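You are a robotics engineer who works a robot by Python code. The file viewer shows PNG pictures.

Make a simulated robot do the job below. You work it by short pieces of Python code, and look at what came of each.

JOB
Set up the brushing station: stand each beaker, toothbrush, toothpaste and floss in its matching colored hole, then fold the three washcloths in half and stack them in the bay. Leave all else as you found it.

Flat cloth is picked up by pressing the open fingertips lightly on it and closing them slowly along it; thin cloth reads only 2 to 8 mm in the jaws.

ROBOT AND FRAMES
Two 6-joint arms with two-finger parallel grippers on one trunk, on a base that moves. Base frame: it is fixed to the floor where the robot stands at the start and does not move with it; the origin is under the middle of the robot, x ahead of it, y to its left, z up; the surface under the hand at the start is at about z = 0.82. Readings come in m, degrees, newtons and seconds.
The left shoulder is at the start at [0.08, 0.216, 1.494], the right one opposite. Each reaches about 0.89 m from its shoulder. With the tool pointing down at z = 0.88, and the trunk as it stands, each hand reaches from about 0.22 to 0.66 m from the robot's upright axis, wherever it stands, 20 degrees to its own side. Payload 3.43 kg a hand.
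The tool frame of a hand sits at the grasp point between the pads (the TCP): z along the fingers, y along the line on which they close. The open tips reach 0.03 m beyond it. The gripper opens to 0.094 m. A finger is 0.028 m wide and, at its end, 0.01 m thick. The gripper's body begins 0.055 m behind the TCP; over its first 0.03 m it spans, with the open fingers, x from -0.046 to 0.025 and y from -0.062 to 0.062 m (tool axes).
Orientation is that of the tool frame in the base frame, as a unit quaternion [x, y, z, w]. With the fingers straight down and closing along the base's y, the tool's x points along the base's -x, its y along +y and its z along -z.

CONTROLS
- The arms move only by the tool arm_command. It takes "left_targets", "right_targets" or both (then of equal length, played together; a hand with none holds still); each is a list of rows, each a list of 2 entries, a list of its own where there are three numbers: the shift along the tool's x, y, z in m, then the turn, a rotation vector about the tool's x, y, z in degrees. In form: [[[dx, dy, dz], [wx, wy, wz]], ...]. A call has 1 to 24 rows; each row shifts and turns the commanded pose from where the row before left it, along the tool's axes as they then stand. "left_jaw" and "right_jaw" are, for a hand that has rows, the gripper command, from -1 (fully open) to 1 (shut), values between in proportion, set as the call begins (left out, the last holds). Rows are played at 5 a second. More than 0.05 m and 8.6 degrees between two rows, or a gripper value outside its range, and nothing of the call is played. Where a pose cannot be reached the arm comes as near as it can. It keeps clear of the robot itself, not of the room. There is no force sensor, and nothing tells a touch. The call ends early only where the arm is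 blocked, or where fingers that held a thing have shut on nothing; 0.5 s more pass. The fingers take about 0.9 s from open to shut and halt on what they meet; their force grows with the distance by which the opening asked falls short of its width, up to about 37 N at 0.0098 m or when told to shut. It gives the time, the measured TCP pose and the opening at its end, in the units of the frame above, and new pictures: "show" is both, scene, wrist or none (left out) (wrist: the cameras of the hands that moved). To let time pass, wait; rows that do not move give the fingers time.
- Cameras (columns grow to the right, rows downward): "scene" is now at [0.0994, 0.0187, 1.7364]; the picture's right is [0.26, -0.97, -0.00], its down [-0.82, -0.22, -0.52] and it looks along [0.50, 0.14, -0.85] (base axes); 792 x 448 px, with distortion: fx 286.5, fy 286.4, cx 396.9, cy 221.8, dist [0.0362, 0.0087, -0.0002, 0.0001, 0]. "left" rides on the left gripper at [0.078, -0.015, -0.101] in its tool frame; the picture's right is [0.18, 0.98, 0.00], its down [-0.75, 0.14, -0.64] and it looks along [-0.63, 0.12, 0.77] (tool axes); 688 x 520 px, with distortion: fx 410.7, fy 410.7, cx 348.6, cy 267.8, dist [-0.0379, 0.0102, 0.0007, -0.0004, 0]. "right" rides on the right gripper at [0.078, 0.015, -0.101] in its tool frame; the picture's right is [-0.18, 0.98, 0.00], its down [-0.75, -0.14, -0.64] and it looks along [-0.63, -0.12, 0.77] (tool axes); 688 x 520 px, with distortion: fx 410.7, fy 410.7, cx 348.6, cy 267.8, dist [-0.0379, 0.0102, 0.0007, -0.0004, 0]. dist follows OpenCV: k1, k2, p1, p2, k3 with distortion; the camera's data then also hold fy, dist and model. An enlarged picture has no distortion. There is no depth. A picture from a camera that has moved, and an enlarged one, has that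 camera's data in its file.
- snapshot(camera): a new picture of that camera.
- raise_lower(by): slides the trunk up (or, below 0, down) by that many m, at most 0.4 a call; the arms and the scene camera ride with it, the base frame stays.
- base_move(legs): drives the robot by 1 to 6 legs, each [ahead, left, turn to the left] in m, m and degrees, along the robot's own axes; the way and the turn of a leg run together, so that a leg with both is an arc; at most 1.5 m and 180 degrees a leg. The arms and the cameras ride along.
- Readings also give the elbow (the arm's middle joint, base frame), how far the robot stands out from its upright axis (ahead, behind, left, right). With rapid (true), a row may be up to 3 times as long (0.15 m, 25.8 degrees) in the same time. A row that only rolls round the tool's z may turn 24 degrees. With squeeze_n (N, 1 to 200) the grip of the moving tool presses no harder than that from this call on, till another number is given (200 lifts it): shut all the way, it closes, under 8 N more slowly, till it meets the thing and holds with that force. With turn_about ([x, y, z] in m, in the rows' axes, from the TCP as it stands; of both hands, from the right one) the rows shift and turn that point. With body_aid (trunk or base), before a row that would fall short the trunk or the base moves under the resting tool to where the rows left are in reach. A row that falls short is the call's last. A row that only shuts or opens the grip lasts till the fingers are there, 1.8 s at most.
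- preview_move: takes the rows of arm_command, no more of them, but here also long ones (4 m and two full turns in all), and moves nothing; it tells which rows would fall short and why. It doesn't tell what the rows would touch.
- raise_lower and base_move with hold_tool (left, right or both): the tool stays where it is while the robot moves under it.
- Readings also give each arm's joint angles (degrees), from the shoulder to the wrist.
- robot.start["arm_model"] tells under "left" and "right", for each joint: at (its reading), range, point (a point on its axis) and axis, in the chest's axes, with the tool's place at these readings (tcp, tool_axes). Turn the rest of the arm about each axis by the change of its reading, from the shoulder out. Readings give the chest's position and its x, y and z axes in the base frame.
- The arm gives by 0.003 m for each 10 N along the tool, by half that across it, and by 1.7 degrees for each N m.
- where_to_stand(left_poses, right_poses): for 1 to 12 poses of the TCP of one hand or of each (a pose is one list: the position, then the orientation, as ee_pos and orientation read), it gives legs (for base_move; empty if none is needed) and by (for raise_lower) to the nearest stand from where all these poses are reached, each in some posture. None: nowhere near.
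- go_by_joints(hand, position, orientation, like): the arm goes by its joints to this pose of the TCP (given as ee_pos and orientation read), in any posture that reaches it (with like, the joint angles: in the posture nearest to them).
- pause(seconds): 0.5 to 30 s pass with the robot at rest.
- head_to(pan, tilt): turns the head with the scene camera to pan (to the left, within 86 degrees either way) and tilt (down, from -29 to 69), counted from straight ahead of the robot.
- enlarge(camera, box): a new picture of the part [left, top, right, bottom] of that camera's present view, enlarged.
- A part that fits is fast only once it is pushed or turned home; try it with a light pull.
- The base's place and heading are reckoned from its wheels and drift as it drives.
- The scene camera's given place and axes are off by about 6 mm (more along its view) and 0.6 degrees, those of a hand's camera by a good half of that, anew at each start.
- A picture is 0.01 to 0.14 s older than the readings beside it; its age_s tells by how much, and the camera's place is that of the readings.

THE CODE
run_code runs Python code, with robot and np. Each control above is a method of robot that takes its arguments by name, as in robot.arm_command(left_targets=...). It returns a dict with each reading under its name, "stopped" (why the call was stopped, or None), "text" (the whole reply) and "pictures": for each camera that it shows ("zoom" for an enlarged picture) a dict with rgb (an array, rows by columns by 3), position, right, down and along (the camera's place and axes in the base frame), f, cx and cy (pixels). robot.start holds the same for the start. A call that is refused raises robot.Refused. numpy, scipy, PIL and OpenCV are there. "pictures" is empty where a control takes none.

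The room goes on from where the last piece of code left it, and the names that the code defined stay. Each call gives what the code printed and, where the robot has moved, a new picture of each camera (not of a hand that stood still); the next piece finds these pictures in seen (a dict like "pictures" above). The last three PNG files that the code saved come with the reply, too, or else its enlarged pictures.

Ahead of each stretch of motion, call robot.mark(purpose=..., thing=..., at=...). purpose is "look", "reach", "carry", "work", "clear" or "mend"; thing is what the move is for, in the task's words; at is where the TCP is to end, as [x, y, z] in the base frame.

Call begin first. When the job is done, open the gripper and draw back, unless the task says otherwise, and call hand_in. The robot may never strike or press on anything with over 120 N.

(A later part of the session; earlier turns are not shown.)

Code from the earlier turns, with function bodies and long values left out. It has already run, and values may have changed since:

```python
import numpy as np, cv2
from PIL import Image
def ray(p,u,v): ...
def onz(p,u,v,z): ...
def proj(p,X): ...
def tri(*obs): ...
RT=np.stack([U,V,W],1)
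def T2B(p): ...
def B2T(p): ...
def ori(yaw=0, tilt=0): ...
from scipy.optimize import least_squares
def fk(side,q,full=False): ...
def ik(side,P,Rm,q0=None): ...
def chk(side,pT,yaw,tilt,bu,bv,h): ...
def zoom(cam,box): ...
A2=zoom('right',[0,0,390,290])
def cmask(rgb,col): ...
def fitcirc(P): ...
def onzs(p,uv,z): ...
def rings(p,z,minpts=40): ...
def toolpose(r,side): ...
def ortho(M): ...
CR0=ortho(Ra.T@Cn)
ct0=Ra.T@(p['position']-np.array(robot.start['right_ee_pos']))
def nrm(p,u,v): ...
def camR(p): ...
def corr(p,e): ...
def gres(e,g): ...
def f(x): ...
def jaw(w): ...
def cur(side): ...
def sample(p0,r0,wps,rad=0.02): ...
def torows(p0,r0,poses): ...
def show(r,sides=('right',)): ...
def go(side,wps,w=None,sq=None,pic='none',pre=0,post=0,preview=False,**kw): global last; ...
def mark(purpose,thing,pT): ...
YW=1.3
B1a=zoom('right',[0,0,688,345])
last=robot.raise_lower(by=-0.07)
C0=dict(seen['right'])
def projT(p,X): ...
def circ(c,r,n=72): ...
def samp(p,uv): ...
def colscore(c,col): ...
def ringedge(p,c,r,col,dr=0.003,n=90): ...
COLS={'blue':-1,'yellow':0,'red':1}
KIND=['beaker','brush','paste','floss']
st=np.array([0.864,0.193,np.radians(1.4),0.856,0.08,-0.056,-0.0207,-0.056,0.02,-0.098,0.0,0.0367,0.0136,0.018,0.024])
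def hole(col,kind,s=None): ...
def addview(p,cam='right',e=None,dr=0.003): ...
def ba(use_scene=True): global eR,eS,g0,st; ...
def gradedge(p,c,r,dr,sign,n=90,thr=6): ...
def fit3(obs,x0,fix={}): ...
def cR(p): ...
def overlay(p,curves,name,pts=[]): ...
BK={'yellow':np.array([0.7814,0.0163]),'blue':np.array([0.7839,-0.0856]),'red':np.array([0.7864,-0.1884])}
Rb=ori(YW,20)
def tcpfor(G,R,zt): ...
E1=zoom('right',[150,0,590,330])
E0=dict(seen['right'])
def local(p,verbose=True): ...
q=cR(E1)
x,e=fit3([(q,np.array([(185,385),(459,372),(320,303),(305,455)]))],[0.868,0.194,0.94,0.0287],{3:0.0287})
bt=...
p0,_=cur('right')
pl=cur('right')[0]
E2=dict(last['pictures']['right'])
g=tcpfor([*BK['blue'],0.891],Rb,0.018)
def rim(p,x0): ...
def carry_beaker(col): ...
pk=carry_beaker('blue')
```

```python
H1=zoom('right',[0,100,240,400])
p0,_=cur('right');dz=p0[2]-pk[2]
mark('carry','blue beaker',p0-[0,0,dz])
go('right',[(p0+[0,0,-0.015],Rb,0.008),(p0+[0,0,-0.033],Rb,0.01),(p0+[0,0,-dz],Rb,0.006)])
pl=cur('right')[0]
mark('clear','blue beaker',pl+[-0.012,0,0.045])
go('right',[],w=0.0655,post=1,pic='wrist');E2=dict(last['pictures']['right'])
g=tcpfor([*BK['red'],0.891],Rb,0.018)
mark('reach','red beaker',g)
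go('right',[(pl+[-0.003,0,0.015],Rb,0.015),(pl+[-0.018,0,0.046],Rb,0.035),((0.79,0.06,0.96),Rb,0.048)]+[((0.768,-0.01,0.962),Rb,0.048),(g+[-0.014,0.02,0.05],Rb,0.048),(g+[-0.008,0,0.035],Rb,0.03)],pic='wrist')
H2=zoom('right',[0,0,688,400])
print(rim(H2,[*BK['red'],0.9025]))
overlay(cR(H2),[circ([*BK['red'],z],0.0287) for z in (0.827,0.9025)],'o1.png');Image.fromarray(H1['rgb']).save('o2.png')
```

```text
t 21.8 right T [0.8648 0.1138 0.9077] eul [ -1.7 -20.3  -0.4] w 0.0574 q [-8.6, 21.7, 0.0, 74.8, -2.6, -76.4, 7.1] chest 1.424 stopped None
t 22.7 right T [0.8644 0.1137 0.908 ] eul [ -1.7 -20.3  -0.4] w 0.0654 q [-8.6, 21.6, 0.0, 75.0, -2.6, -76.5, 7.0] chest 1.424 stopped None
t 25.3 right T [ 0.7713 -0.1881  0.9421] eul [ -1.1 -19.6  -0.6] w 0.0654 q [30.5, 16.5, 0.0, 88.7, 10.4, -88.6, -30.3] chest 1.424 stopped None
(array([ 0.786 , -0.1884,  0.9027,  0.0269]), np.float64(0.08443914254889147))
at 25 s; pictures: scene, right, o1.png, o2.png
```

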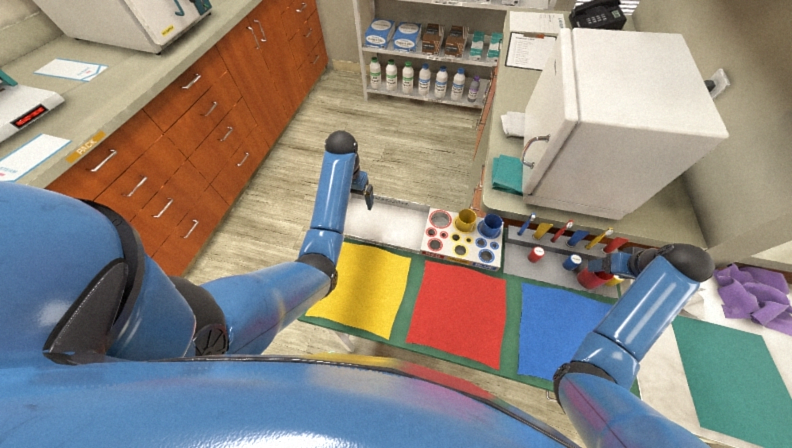

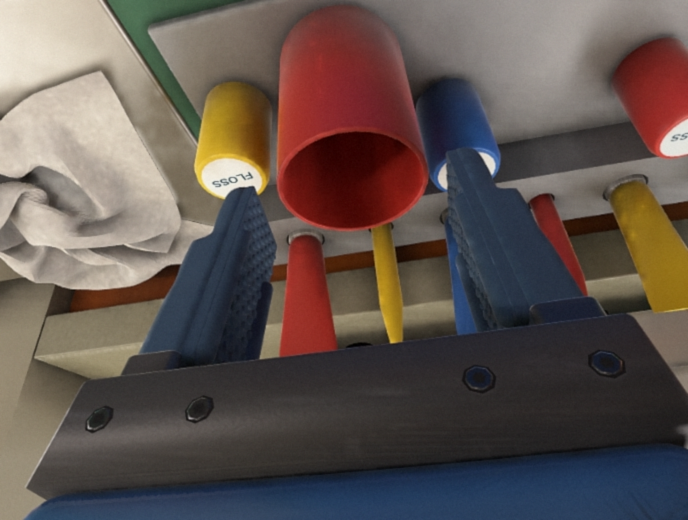

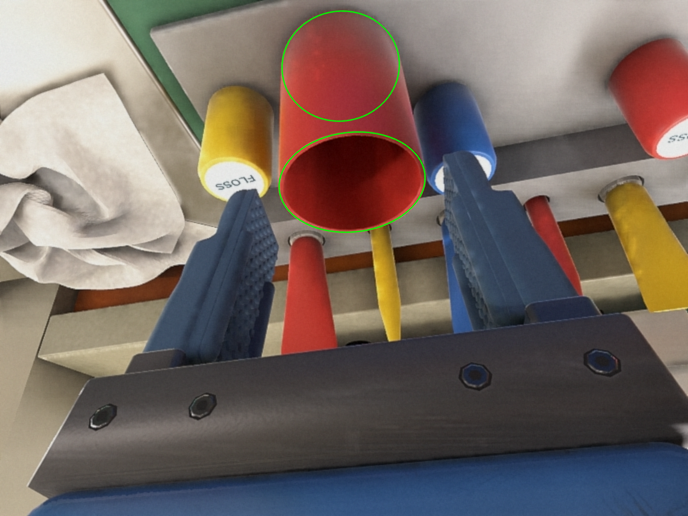

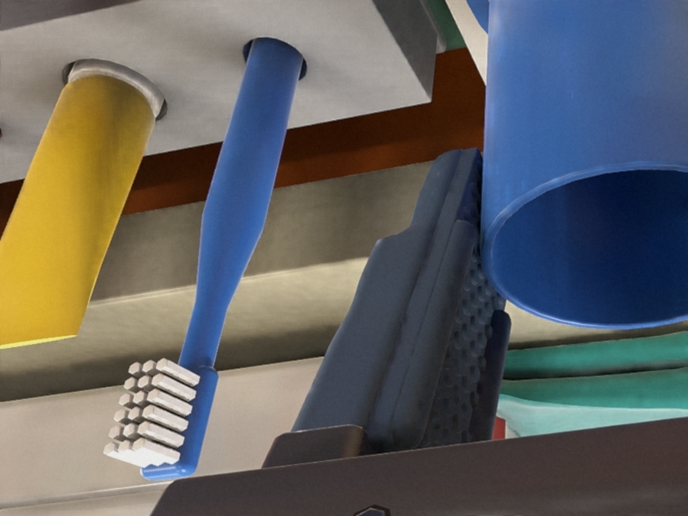

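```python
mark('reach','red beaker',g)
go('right',[(g,Rb,0.0125)],w=0.074)
pk=carry_beaker('red')
```

```text
t 26.4 right T [ 0.7808 -0.1885  0.9082] eul [ -1.7 -20.2  -0.5] w 0.0743 q [29.9, 17.0, 0.0, 81.9, 10.5, -81.6, -31.6] chest 1.424 stopped None
t 27.9 right T [ 0.7808 -0.1888  0.9079] eul [ -1.7 -20.1  -0.5] w 0.0573 q [30.0, 17.1, 0.0, 81.7, 10.5, -81.6, -31.6] chest 1.424 stopped None
t 31.4 right T [0.8615 0.2748 0.9461] eul [ -1.3 -20.1  -0.5] w 0.0573 q [-26.0, 30.2, 0.0, 68.1, -8.4, -80.1, 24.9] chest 1.424 stopped None
local shift [0.0002 0.0002] n [34, 41] med 0.04494517983664321
rim (array([0.867 , 0.2746, 0.9408, 0.0269]), np.float64(0.11624233684434834)) hole [0.8664 0.2741 0.8553]
at 31 s; pictures: scene, right, o1.png
```

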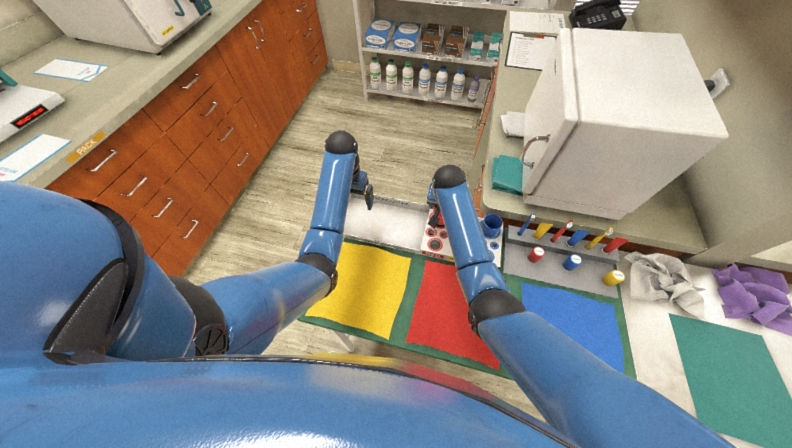

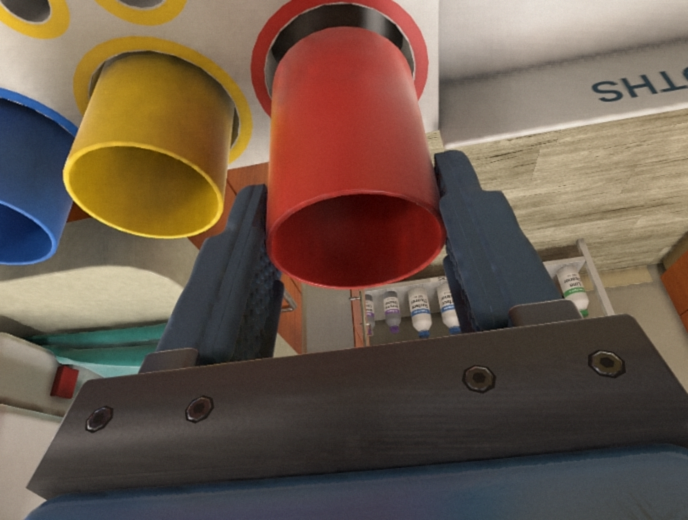

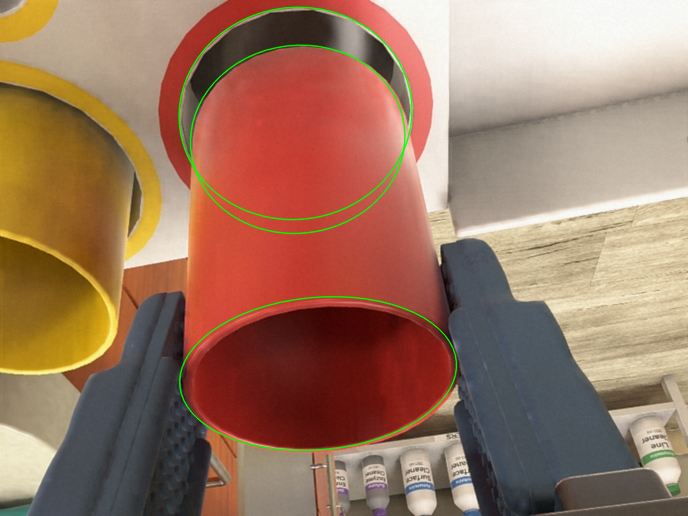

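```python
def prof(p,axis,pts):
    q=cR(p)
    for u,v in pts:
        o,d=ray(q,u,v);o=B2T(o);d=B2T(d);t=((np.array(axis)-o[:2])@d[:2])/(d[:2]@d[:2]);X=o+t*d
        off=np.cross(d[:2]/np.linalg.norm(d[:2]),X[:2]-axis) if False else (d[0]*(X[1]-axis[1])-d[1]*(X[0]-axis[0]))/np.linalg.norm(d[:2])
        print((u,v),'z',round(X[2],4),'side',round(off,4))
print('brush');prof(H1,[0.877,0.019],[(251,50),(301,60),(222,150),(280,160),(203,210),(263,230),(197,285),(231,300),(180,355),(214,366),(140,472),(192,477)])
print('tube');prof(H1,[0.878,-0.031],[(70,75),(163,105),(66,88),(155,118),(30,165),(125,200),(78,336)])
# item axes from several views
def axis_tri(obs):
    X,r=tri(*[(cR(p),u,v) for p,u,v in obs]);return B2T(X),r
print('rbrush hole',axis_tri([(A2,409,268),(B1a,253,143)]))
print('ybrush hole',axis_tri([(A2,232,307),(B1a,147,164),(C0,128,226)]))
print('bpaste hole',axis_tri([(A2,320,287),(B1a,199,154),(C0,184,215)]))
print('rpaste hole',axis_tri([(A2,147,326),(B1a,96,174),(C0,72,237)]))
print('ybrush top',axis_tri([(A2,113,445),(B1a,118,278),(C0,87,371)]))
print('bpaste top',axis_tri([(A2,226,379),(B1a,167,231)]), axis_tri([(A2,293,365),(B1a,199,225)]))
print('rpaste top r',axis_tri([(B1a,92,243),(C0,64,324)]),axis_tri([(B1a,56,250),(C0,24,330),(A2,27,418)]))
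print('yfloss',B2T(onz(cR(H2),231,178,0.8751)))
J1=zoom('scene',[490,200,640,300])
im=cR(A2);overlay(im,[np.array([[0.8768+0.024*0.051*i,0.019-0.0508*i,z] for z in (0.855,0.969)]) for i in range(6)],'o1.png')
overlay(cR(C0),[np.array([[0.8768+0.024*0.051*i,0.019-0.0508*i,z] for z in (0.855,0.969)]) for i in range(6)],'o2.png');Image.fromarray(J1['rgb']).save('o3.png')
```

```text
brush
(251, 50) z 0.8555 side -0.006
(301, 60) z 0.8527 side 0.0063
(222, 150) z 0.891 side -0.006
(280, 160) z 0.8891 side 0.0069
(203, 210) z 0.9094 side -0.0063
(263, 230) z 0.9109 side 0.0067
(197, 285) z 0.9288 side -0.0035
(231, 300) z 0.9309 side 0.0037
(180, 355) z 0.9457 side -0.003
(214, 366) z 0.947 side 0.0035
(140, 472) z 0.9704 side -0.0043
(192, 477) z 0.9706 side 0.0044
tube
(70, 75) z 0.8564 side -0.0101
(163, 105) z 0.854 side 0.0119
(66, 88) z 0.8611 side -0.0097
(155, 118) z 0.8595 side 0.0111
(30, 165) z 0.8881 side -0.0098
(125, 200) z 0.8894 side 0.0111
(78, 336) z 0.9302 side 0.0115
rbrush hole (array([ 0.8801, -0.0813,  0.855 ]), [0.0005, 0.0005])
ybrush hole (array([ 0.883 , -0.1813,  0.8547]), [0.0001, 0.0003, 0.0002])
bpaste hole (array([ 0.8812, -0.1314,  0.855 ]), [0.0006, 0.0003, 0.0009])
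rpaste hole (array([ 0.8842, -0.2321,  0.855 ]), [0.0004, 0.0006, 0.0005])
ybrush top (array([ 0.8839, -0.1837,  0.9705]), [0.0017, 0.0006, 0.0023])
bpaste top (array([ 0.8831, -0.1487,  0.9337]), [0.0003, 0.0003]) (array([ 0.8832, -0.1202,  0.932 ]), [0.0022, 0.0022])
rpaste top r (array([ 0.8816, -0.2125,  0.9352]), [0.0001, 0.0001]) (array([ 0.8847, -0.2478,  0.9341]), [0.0003, 0.0004, 0.0001])
yfloss [ 0.7962 -0.2452  0.8751]
at 31 s; pictures: o1.png, o2.png, o3.png
```

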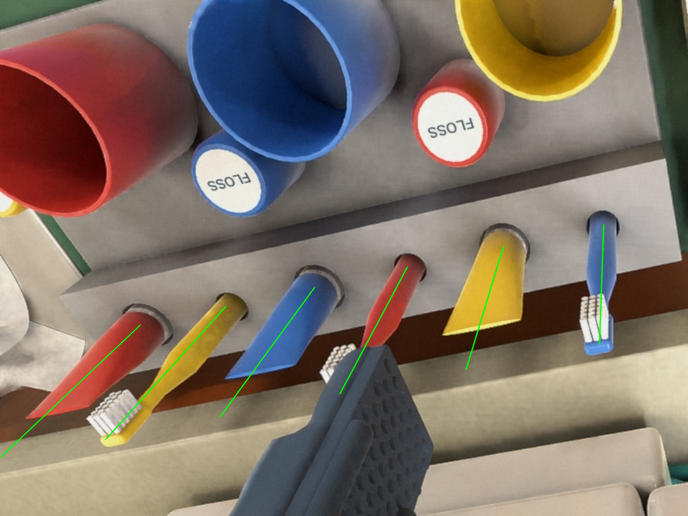

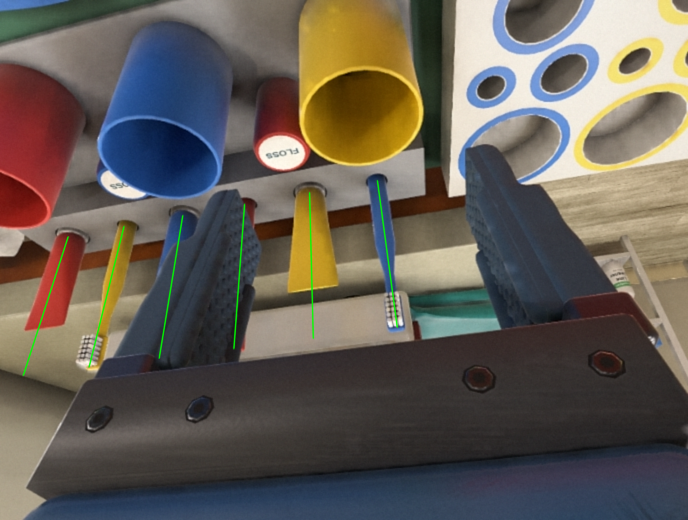

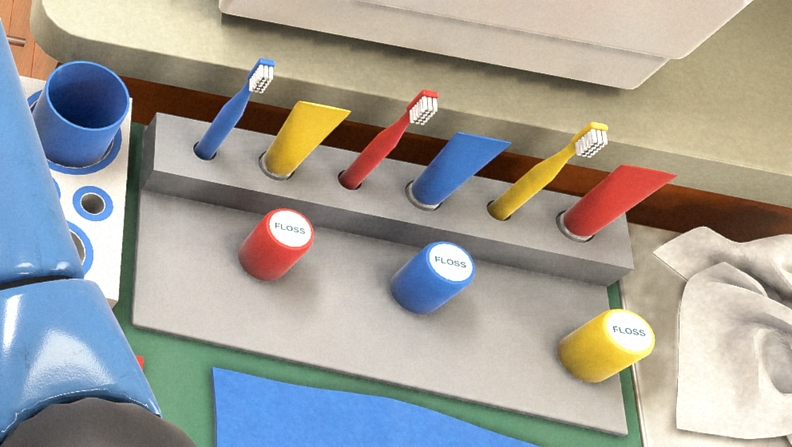

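```python
print('autoclave',axis_tri([(A2,658,428),(B1a,394,229)]),axis_tri([(A2,636,486),(B1a,388,270)]))
p0,_=cur('right');dz=p0[2]-pk[2]
mark('carry','red beaker',p0-[0,0,dz])
go('right',[(p0+[-0.0003,-0.0003,-0.015],Rb,0.008),(p0+[-0.0003,-0.0003,-0.033],Rb,0.01),(p0+[-0.0003,-0.0003,-dz],Rb,0.006)])
pl=cur('right')[0]
mark('clear','red beaker',pl+[-0.02,0,0.045])
go('right',[],w=0.0655,post=1)
go('right',[(pl+[-0.003,0,0.015],Rb,0.015),(pl+[-0.02,0,0.046],Rb,0.035)])
BR={'blue':np.array([0.877,0.019]),'red':np.array([0.880,-0.0813]),'yellow':np.array([0.883,-0.1813])}
Rt=ori(YW,30)
g=tcpfor([*BR['red'],0.903],Rt,0.02);print(g)
pre=g+[-0.05,0,0.04]
mark('reach','red toothbrush',g)
go('right',[((0.80,0.19,0.965),ori(YW,23),0.045),((0.80,-0.03,0.965),Rt,0.048),(pre,Rt,0.03)],w=0.023)
K1=zoom('right',[200,60,520,360])
overlay(cR(K1),[circ([*BR['red'],z],0.0063) for z in (0.855,0.91)]+[np.array([[*BR['red'],z] for z in (0.855,0.969)])],'o1.png')
```

```text
autoclave (array([0.9636, 0.0301, 0.9085]), [0.0001, 0.0001]) (array([0.9601, 0.0189, 0.9539]), [0.0005, 0.0005])
t 32.6 right T [0.8613 0.2734 0.908 ] eul [ -1.2 -20.1  -0.3] w 0.0573 q [-25.9, 30.3, 0.0, 61.2, -8.7, -73.3, 25.8] chest 1.424 stopped None
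t 33.4 right T [0.8613 0.2735 0.9076] eul [ -1.2 -20.1  -0.3] w 0.0652 q [-25.9, 30.3, 0.0, 61.1, -8.7, -73.2, 25.8] chest 1.424 stopped None
t 34.6 right T [0.8418 0.2737 0.9542] eul [ -1.8 -19.6  -0.5] w 0.0652 q [-26.7, 27.1, 0.0, 74.8, -8.3, -84.0, 24.6] chest 1.424 stopped None
[ 0.87   -0.0815  0.9203]
t 37.1 right T [ 0.8175 -0.082   0.9598] eul [ -1.1 -30.3  -0.6] w 0.0251 q [17.1, 11.5, 0.0, 96.1, 9.4, -78.7, -17.7] chest 1.424 stopped None
at 37 s; pictures: scene, right, o1.png
```

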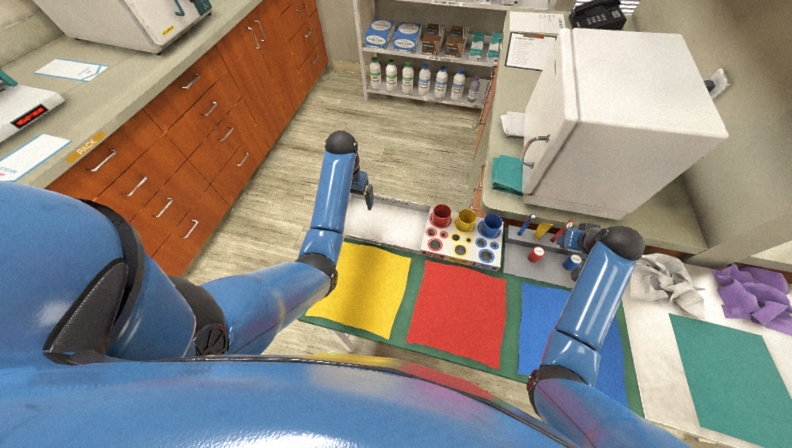

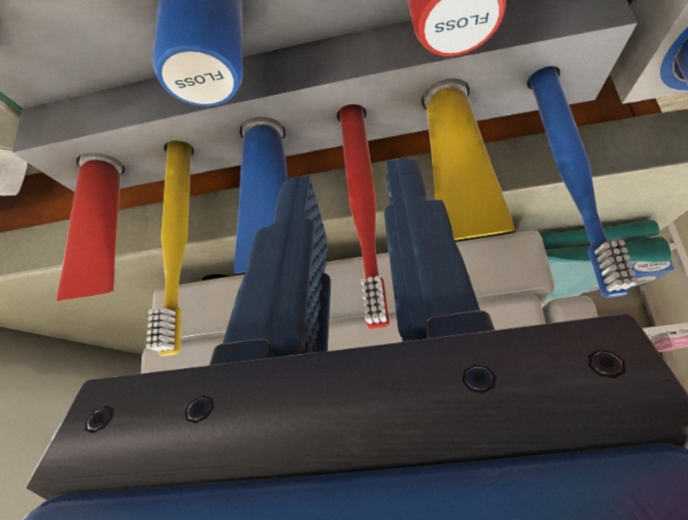

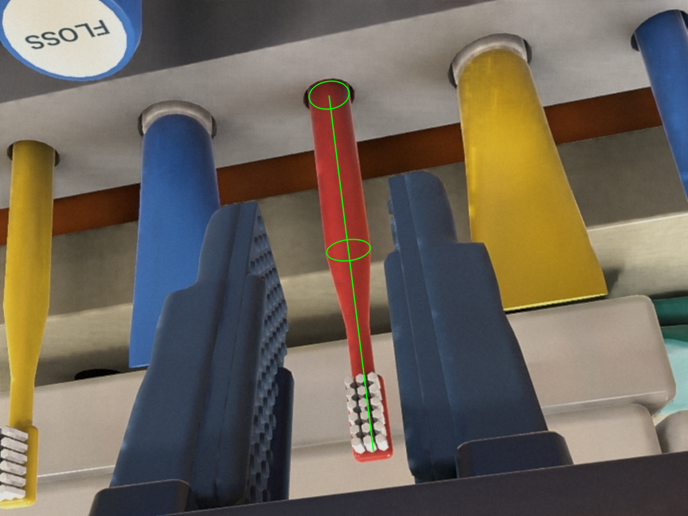

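```python
K0=dict(seen['right'])
def brush_pick(col):
    g=tcpfor([*BR[col],0.903],Rt,0.02)
    mark('reach',col+' toothbrush',g)
    go('right',[(g+[-0.012,0,0.011],Rt,0.022),(g,Rt,0.009)])
    go('right',[],w=0,sq=12,post=1)
    return cur('right')[0]
pk=brush_pick('red')
L1=zoom('right',[220,0,520,360])
overlay(cR(L1),[circ([*BR['red'],z],0.0063) for z in (0.855,0.91)]+[np.array([[*BR['red'],z] for z in (0.855,0.969)])],'o1.png')
```

```text
t 38.5 right T [ 0.8707 -0.0814  0.9195] eul [ -1.2 -29.6  -0.6] w 0.0221 q [15.0, 19.4, 0.0, 77.9, 8.5, -68.9, -17.2] chest 1.424 stopped None
t 39.9 right T [ 0.8704 -0.0812  0.9198] eul [ -1.3 -29.9  -0.7] w 0.0125 q [15.1, 19.2, 0.0, 78.1, 8.8, -68.6, -17.4] chest 1.424 stopped None
at 40 s; pictures: scene, right, o1.png
```

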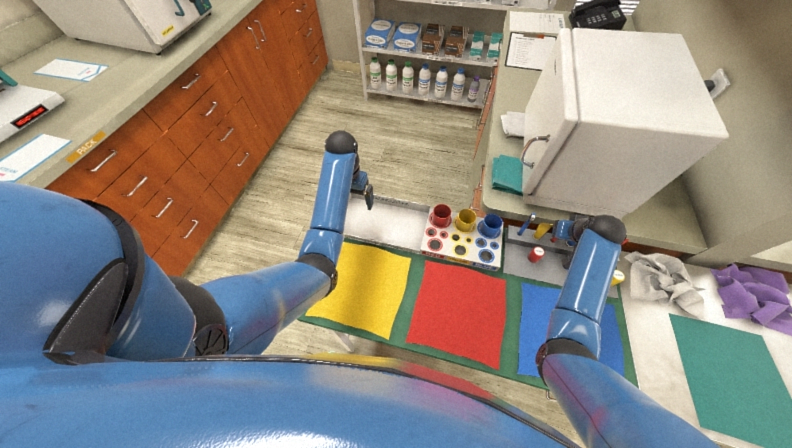

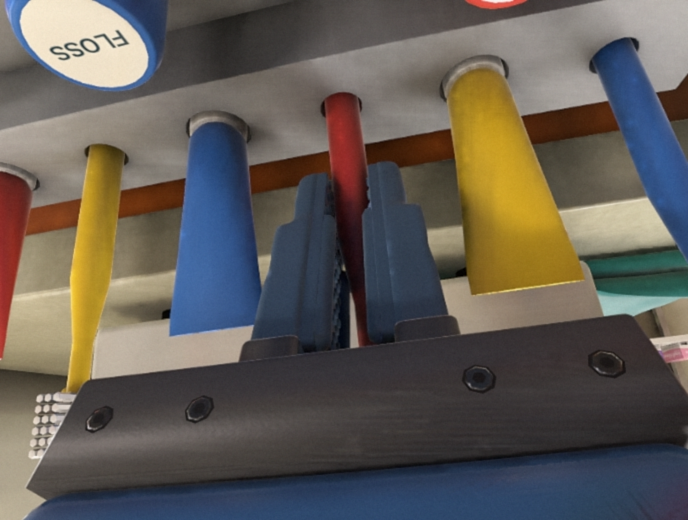

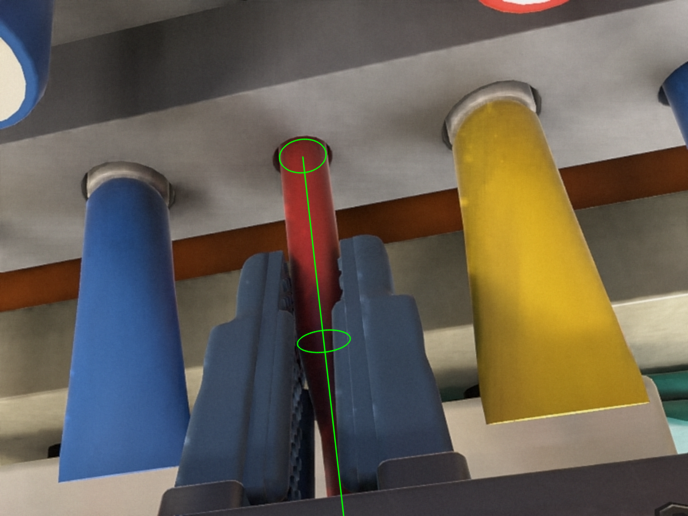

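```python
def brush_carry(col):
    p0,_=cur('right');h=hole(col,'brush');hv=tcpfor([h[0],h[1],0.903+0.04],Rt,0.02)
    mark('carry',col+' toothbrush',hv-[0,0,0.04])
    wp=[(p0+[0,0,0.01],Rt,0.01),(p0+[0,0,0.04],Rt,0.017),(p0+[-0.012,0,0.06],Rt,0.03),(p0+[-0.055,0.012,0.064],Rt,0.04)]
    if hv[1]-p0[1]>0.15: wp+=[((0.795,p0[1]+0.06,0.982),Rt,0.048),(hv+[-0.006,-0.03,0.016],Rt,0.048)]
    else: wp+=[(hv+[0.002,-0.025,0.016],Rt,0.04)]
    wp+=[(hv+[0,-0.006,0.005],Rt,0.028),(hv,Rt,0.01)]
    go('right',wp)
    Z=zoom('right',[200,0,480,210]);local(seen_last());local(Z)
    overlay(cR(Z),[circ([h[0],h[1],z],0.0063) for z in (0.867,0.90)]+[circ(h,0.0085)],'o1.png')
    return Z
def seen_last(): return robot.snapshot(camera='right')['pictures']['right']
Z=brush_carry('red')
```

```text
t 43.0 right T [0.7988 0.252  0.9606] eul [ -1.8 -29.9  -1. ] w 0.0125 q [-28.5, 14.1, 0.0, 92.9, -13.2, -80.0, 26.0] chest 1.424 stopped None
local shift [ 0.0004 -0.0001] n [62, 45, 90, 21, 61, 90, 90, 27, 47, 61, 51] med 0.0778317121198635
local shift [0.0006 0.0001] n [40, 75, 52, 66, 49] med 0.11753397725050488
at 43 s; pictures: scene, right, o1.png
```

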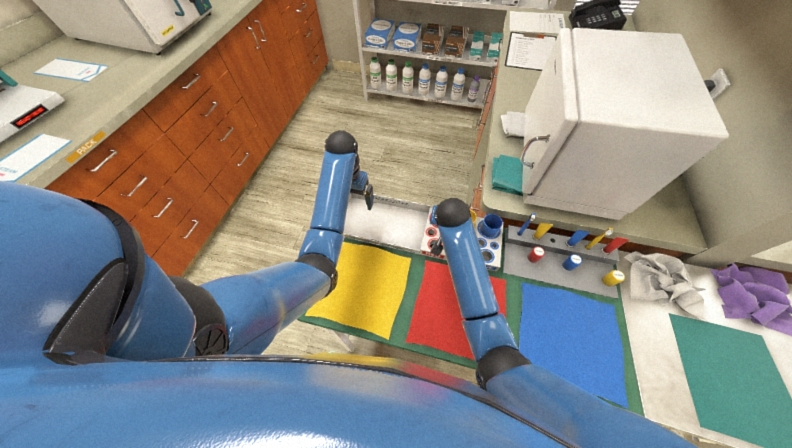

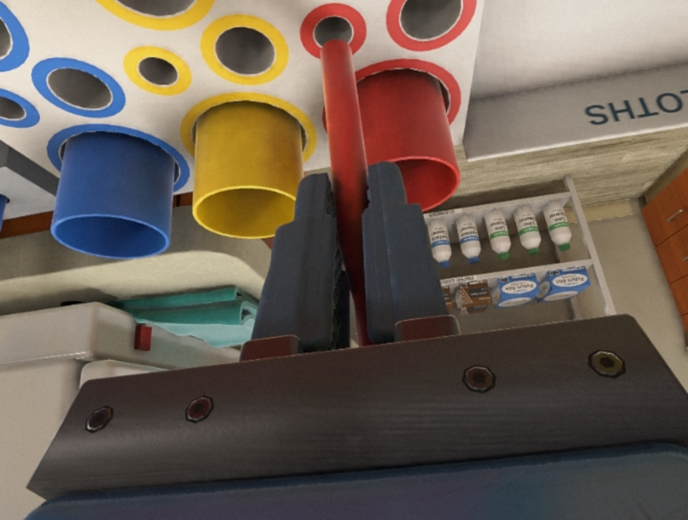

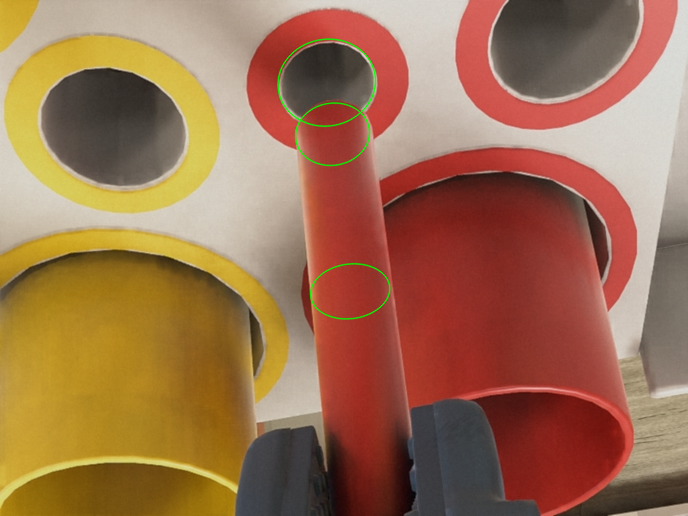

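```python
def toolof(p):
    R=camR(p)@CR0.T;return B2T(np.array(p['position'])-R@ct0),RT.T@R
def inhand(p,X):
    P,R=toolof(p);return R.T@(np.array(X)-P)
def outhand(p,x):
    P,R=toolof(p);return P+R@x
foot=inhand(L1,[*BR['red'],0.827]);b=outhand(Z,foot);h=hole('red','brush');print(b,h)
d=h[:2]+np.array([0.0005,0])-b[:2];print(d)
def insert(d,dz,R,thing,slow=0.006):
    p0,r0=cur('right');d=np.r_[d,0]
    mark('carry',thing,p0+d-[0,0,dz])
    go('right',[(p0+d+[0,0,-0.006],r0,0.006),(p0+d+[0,0,-0.018],r0,slow),(p0+d+[0,0,-dz+0.006],r0,0.01),(p0+d+[0,0,-dz],r0,0.006)])
    return cur('right')[0]
pl=insert(d*0.8,b[2]-0.827,Rt,'red toothbrush')
M1=seen_last();print(outhand(M1,foot))
```

```text
[0.8085 0.252  0.8679] [0.81   0.2519 0.8553]
[ 0.0019 -0.0001]
t 44.5 right T [0.8006 0.2514 0.9198] eul [ -1.9 -30.   -1. ] w 0.0125 q [-28.3, 13.5, 0.0, 86.3, -13.4, -72.9, 27.4] chest 1.424 stopped None
[0.8104 0.2516 0.8271]
at 45 s; pictures: scene, right
```

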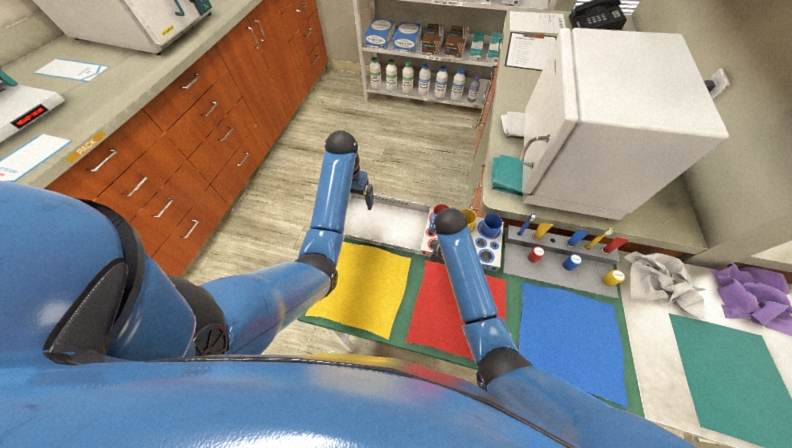

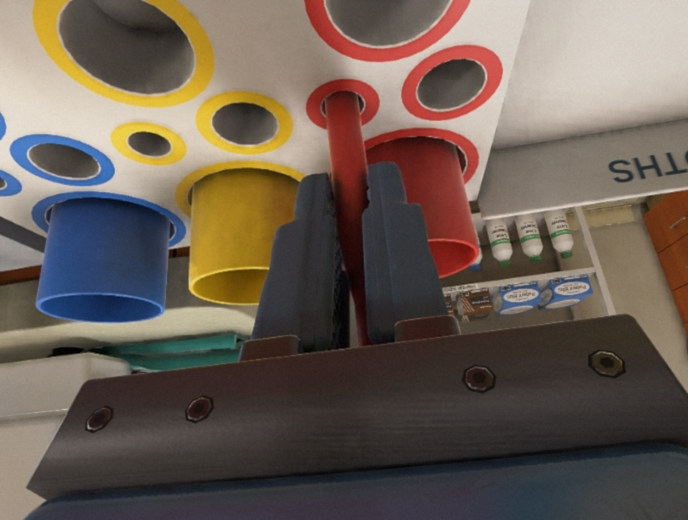

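```python
def brush_next(done,col):
    pl=cur('right')[0]
    mark('clear',done+' toothbrush',pl+[-0.05,0,0.03])
    go('right',[],w=0.023,post=1)
    g=tcpfor([*BR[col],0.903],Rt,0.02)
    mark('reach',col+' toothbrush',g)
    wp=[(pl+[-0.012,0,0.008],Rt,0.014),(pl+[-0.048,0,0.028],Rt,0.035),(pl+[-0.052,-0.03,0.038],Rt,0.04)]
    if g[1]<-0.05: wp+=[((0.775,0.06,0.962),Rt,0.048),(g+[-0.06,0.025,0.042],Rt,0.048)]
    else: wp+=[((0.78,0.06,0.962),Rt,0.045)]
    wp+=[(g+[-0.048,0,0.038],Rt,0.03),(g+[-0.012,0,0.011],Rt,0.02),(g,Rt,0.009)]
    go('right',wp)
    L=zoom('right',[220,0,520,360])
    overlay(cR(L),[circ([*BR[col],z],0.0063) for z in (0.855,0.91)]+[np.array([[*BR[col],z] for z in (0.855,0.969)])],'o1.png')
brush_next('red','yellow')
```

```text
t 45.3 right T [0.8005 0.2513 0.9193] eul [ -1.9 -30.   -1. ] w 0.0234 q [-28.3, 13.4, 0.0, 86.3, -13.4, -72.8, 27.5] chest 1.4239 stopped None
t 49.1 right T [ 0.8717 -0.1818  0.9203] eul [ -1.4 -29.9  -0.9] w 0.0234 q [26.0, 25.8, 0.0, 68.0, 14.5, -67.4, -29.7] chest 1.424 stopped None
at 49 s; pictures: scene, right, o1.png
```

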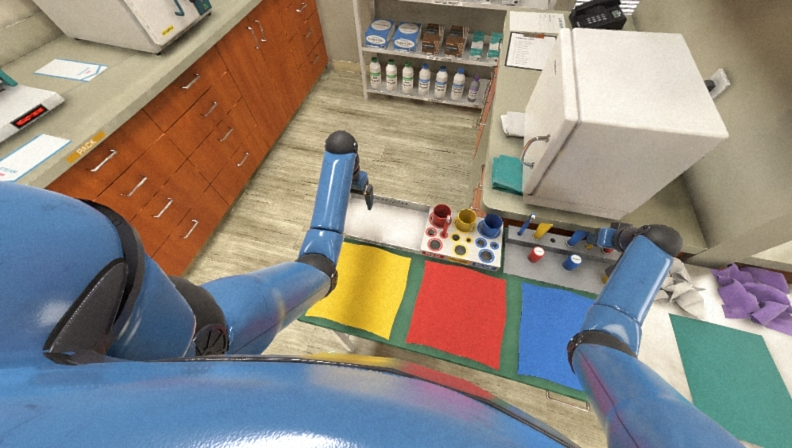

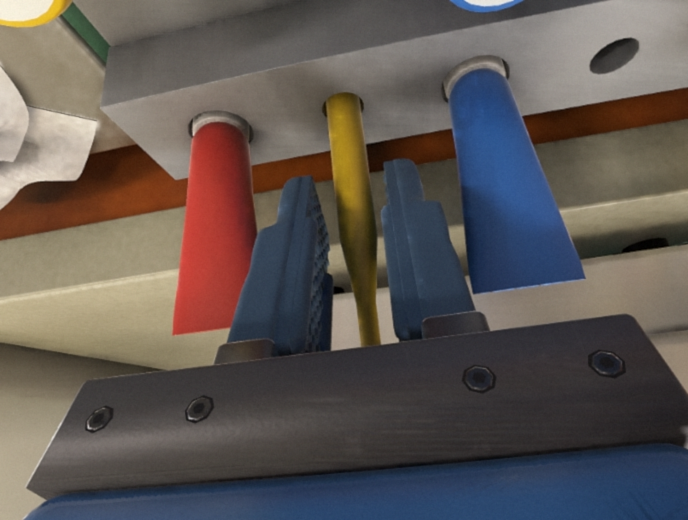

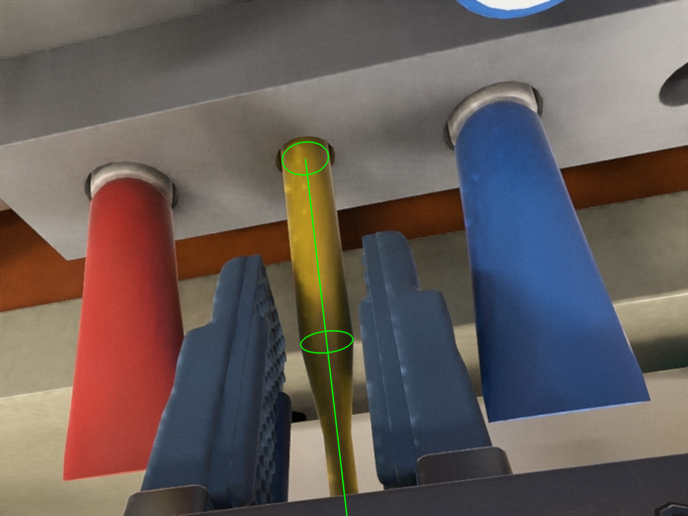

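```python
go('right',[],w=0,sq=12,post=1)
L1=seen_last();foot=inhand(L1,[0.8824,-0.1813,0.827])
Z=brush_carry('yellow');b=outhand(Z,foot);h=hole('yellow','brush');sh=local(Z);print(b,h)
overlay(cR(Z),[circ(b,0.0063),circ(h+np.r_[sh,0],0.0085)],'o1.png')
```

```text
t 50.7 right T [ 0.8716 -0.1816  0.9201] eul [ -1.3 -29.9  -0.7] w 0.0125 q [26.0, 25.8, 0.0, 68.0, 14.4, -67.4, -29.7] chest 1.424 stopped None
t 53.8 right T [0.802  0.1726 0.9599] eul [ -1.2 -29.8  -0.6] w 0.0125 q [-18.6, 9.6, 0.0, 98.7, -8.7, -79.7, 16.8] chest 1.424 stopped None
local shift [ 0.0004 -0.0001] n [62, 90, 90, 27, 50, 61, 51, 57, 19] med 0.07238580782379517
local shift [0.0006 0.    ] n [39, 73, 52, 63, 48] med 0.11775280338113814
local shift [0.0006 0.    ] n [39, 73, 52, 63, 48] med 0.11775280338113814
[0.8129 0.1728 0.867 ] [0.8118 0.172  0.8553]
at 54 s; pictures: scene, right, o1.png
```

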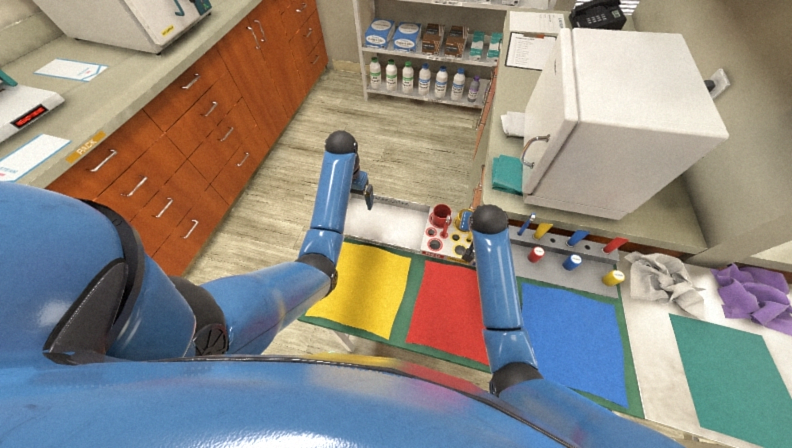

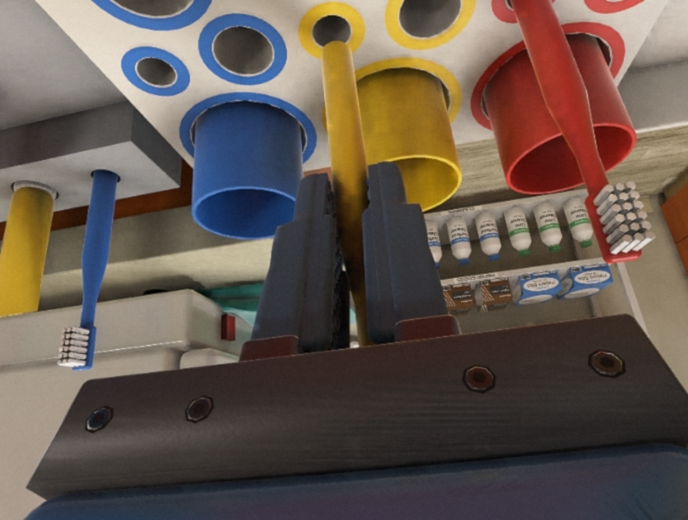

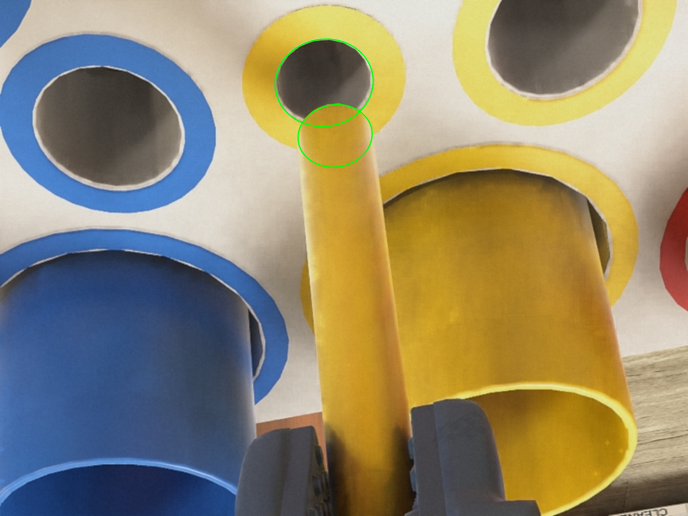

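```python
d=h[:2]+sh-b[:2];print(d)
insert(d,b[2]-0.827,Rt,'yellow toothbrush')
M1=seen_last();print(outhand(M1,foot));Image.fromarray(M1['rgb']).save('o2.png')
assert last['stopped'] is None and abs(outhand(M1,foot)[2]-0.827)<0.002
brush_next('yellow','blue')
```

```text
[-0.0005 -0.0008]
t 55.2 right T [0.8022 0.1716 0.9203] eul [ -1.3 -29.9  -0.7] w 0.0125 q [-18.4, 8.7, 0.0, 92.8, -8.8, -72.9, 17.6] chest 1.424 stopped None
[0.813  0.1718 0.8272]
t 55.8 right T [0.8024 0.1717 0.92  ] eul [ -1.3 -29.9  -0.7] w 0.0235 q [-18.4, 8.7, 0.0, 92.7, -8.8, -72.8, 17.6] chest 1.424 stopped None
t 58.6 right T [0.8679 0.0188 0.9212] eul [ -1.7 -29.9  -0.6] w 0.0235 q [2.9, 16.0, 0.0, 83.0, 2.2, -69.0, -4.8] chest 1.424 stopped None
at 59 s; pictures: scene, right, o2.png, o1.png
```

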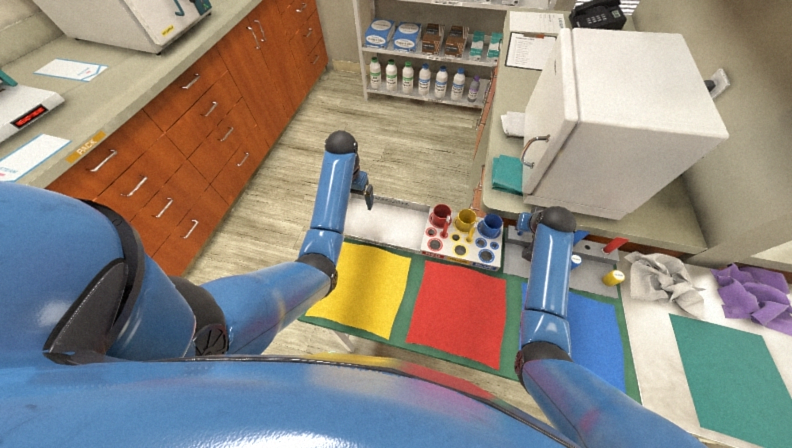

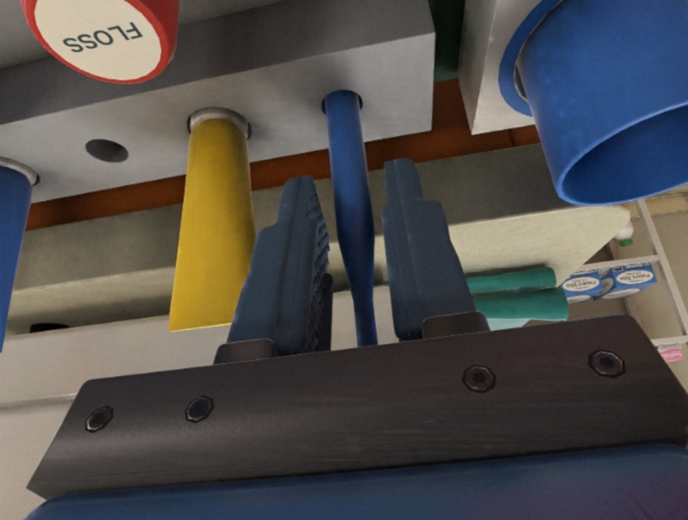

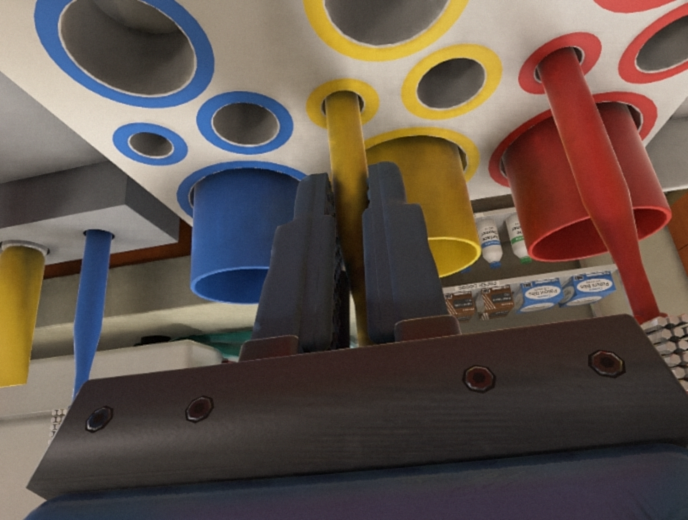

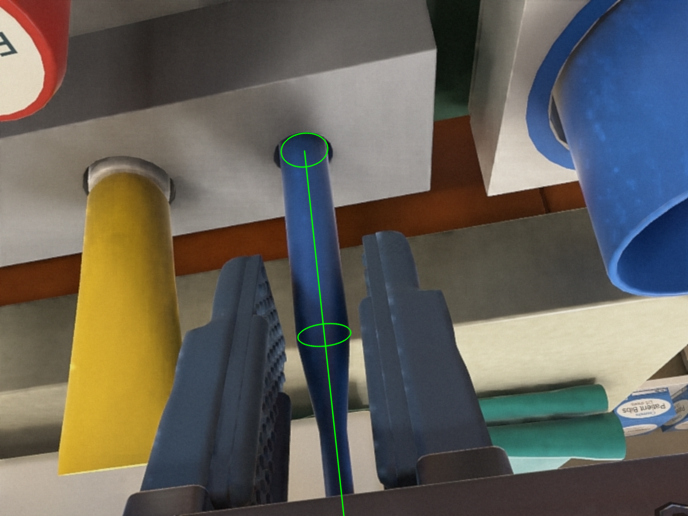

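```python
go('right',[],w=0,sq=12,post=1)
L1=seen_last();foot=inhand(L1,[0.8777,0.0188,0.827])
Z=brush_carry('blue');b=outhand(Z,foot);h=hole('blue','brush');sh=local(Z);print(b,h)
overlay(cR(Z),[circ(b,0.0063),circ(h+np.r_[sh,0],0.0085)],'o1.png')
```

```text
t 60.0 right T [0.8675 0.0186 0.9217] eul [ -1.7 -29.9  -0.6] w 0.0125 q [2.9, 16.0, 0.0, 83.1, 2.2, -69.1, -4.8] chest 1.424 stopped None
t 62.1 right T [0.8024 0.092  0.9598] eul [ -1.6 -30.2  -1. ] w 0.0123 q [-7.3, 6.7, 0.0, 102.3, -2.8, -78.8, 5.6] chest 1.424 stopped None
local shift [0.0003 0.    ] n [49, 63, 51, 52, 24, 17, 24] med 0.06556721845583924
local shift [0.0004 0.0001] n [52, 64, 49] med 0.10107856173705716
local shift [0.0004 0.0001] n [52, 64, 49] med 0.10107856173705716
[0.813  0.0929 0.8653] [0.8136 0.092  0.8553]
at 62 s; pictures: scene, right, o1.png
```

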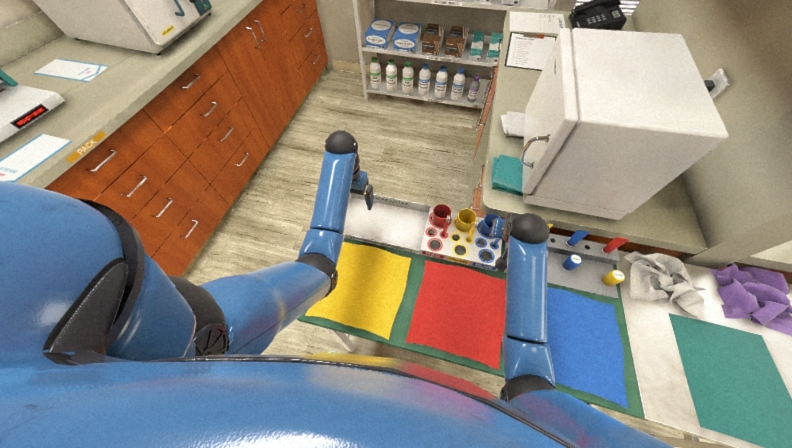

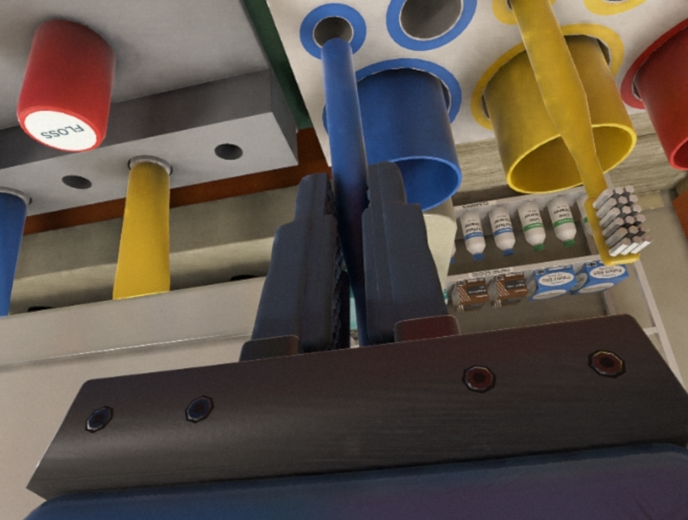

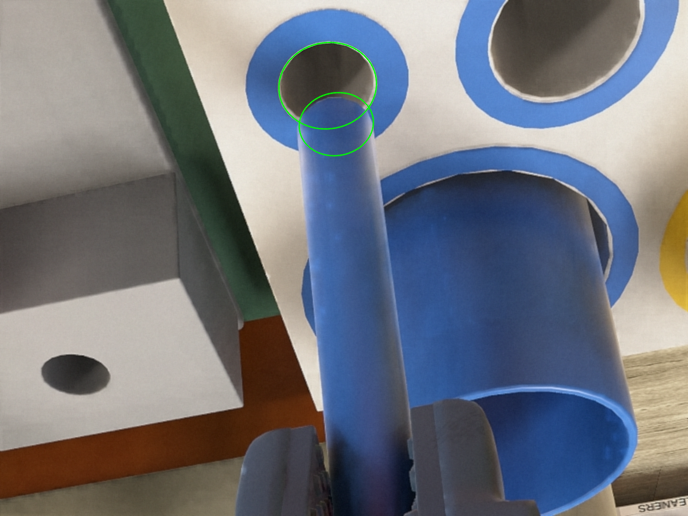

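```python
d=np.array([0.0006,-0.0006])
insert(d,b[2]-0.827,Rt,'blue toothbrush')
M1=seen_last();print(outhand(M1,foot))
PS={'yellow':np.array([0.8786,-0.0312]),'blue':np.array([0.8812,-0.1314]),'red':np.array([0.8838,-0.2316])}
bu,bv=B2T(last['chest position'])[:2];print(bu,bv)
for p in [(*PS['red'],0.938),(*PS['red'],1.0),(*PS['yellow'],1.0),(0.80,0.02,1.0),(0.76,0.05,0.995),(0.76,0.13,0.985),(0.76,0.29,0.985),(0.8127,0.133,0.98),(0.809,0.293,0.938)]:
    print(p,chk('right',p,-90,0,bu,bv,1.424))
```

```text
t 63.6 right T [0.8038 0.0913 0.9217] eul [ -1.6 -30.2  -1. ] w 0.0123 q [-7.1, 6.0, 0.0, 96.3, -2.8, -72.2, 5.7] chest 1.424 stopped None
[0.8144 0.0921 0.8271]
0.2310790054262609 0.2560433815805636
(np.float64(0.8838), np.float64(-0.2316), 0.938) (array([ 25.3908,  60.0736,   0.    ,  12.4688,  -0.0166, -71.1558,  64.6076]), np.float64(7.236432177368414))
(np.float64(0.8838), np.float64(-0.2316), 1.0) (array([ 25.39  ,  54.6851,   0.    ,  34.7565,  -0.0154, -89.4629,  64.6056]), np.float64(2.377532243240177e-13))
(np.float64(0.8786), np.float64(-0.0312), 1.0) (array([   7.1879,   38.6433,    0.    ,   65.2929,   -0.0095, -103.9591,   82.8072]), np.float64(2.658848581000919e-13))
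(0.8, 0.02, 1.0) (array([   2.3908,   24.5738,    0.    ,   89.3301,   -0.0076, -113.9269,   87.6045]), np.float64(1.2801400251908888e-13))
(0.76, 0.05, 0.995) (array([  -1.2197,   18.2358,    0.    ,   98.2102,   -0.0063, -116.469 ,   91.2155]), np.float64(2.2933101786174214e-13))
(0.76, 0.13, 0.985) (array([ -11.2731,   19.0394,    0.    ,   95.1145,   -0.0031, -114.1765,  101.2703]), np.float64(1.6612237304036105e-13))
(0.76, 0.29, 0.985) (array([ -29.0484,   27.7983,    0.    ,   81.3096,    0.0018, -109.1287,  119.0469]), np.float64(1.5963153721535087e-12))
(0.8127, 0.133, 0.98) (array([ -10.4475,   27.0418,    0.    ,   81.6299,   -0.0038, -108.6944,  100.4441]), np.float64(4.972641091004055e-13))
(0.809, 0.293, 0.938) (array([-26.8779,  35.1595,   0.    ,  60.3425,   0.0001, -95.5231, 116.8742]), np.float64(6.83826650475701e-11))
at 64 s; pictures: scene, right
```

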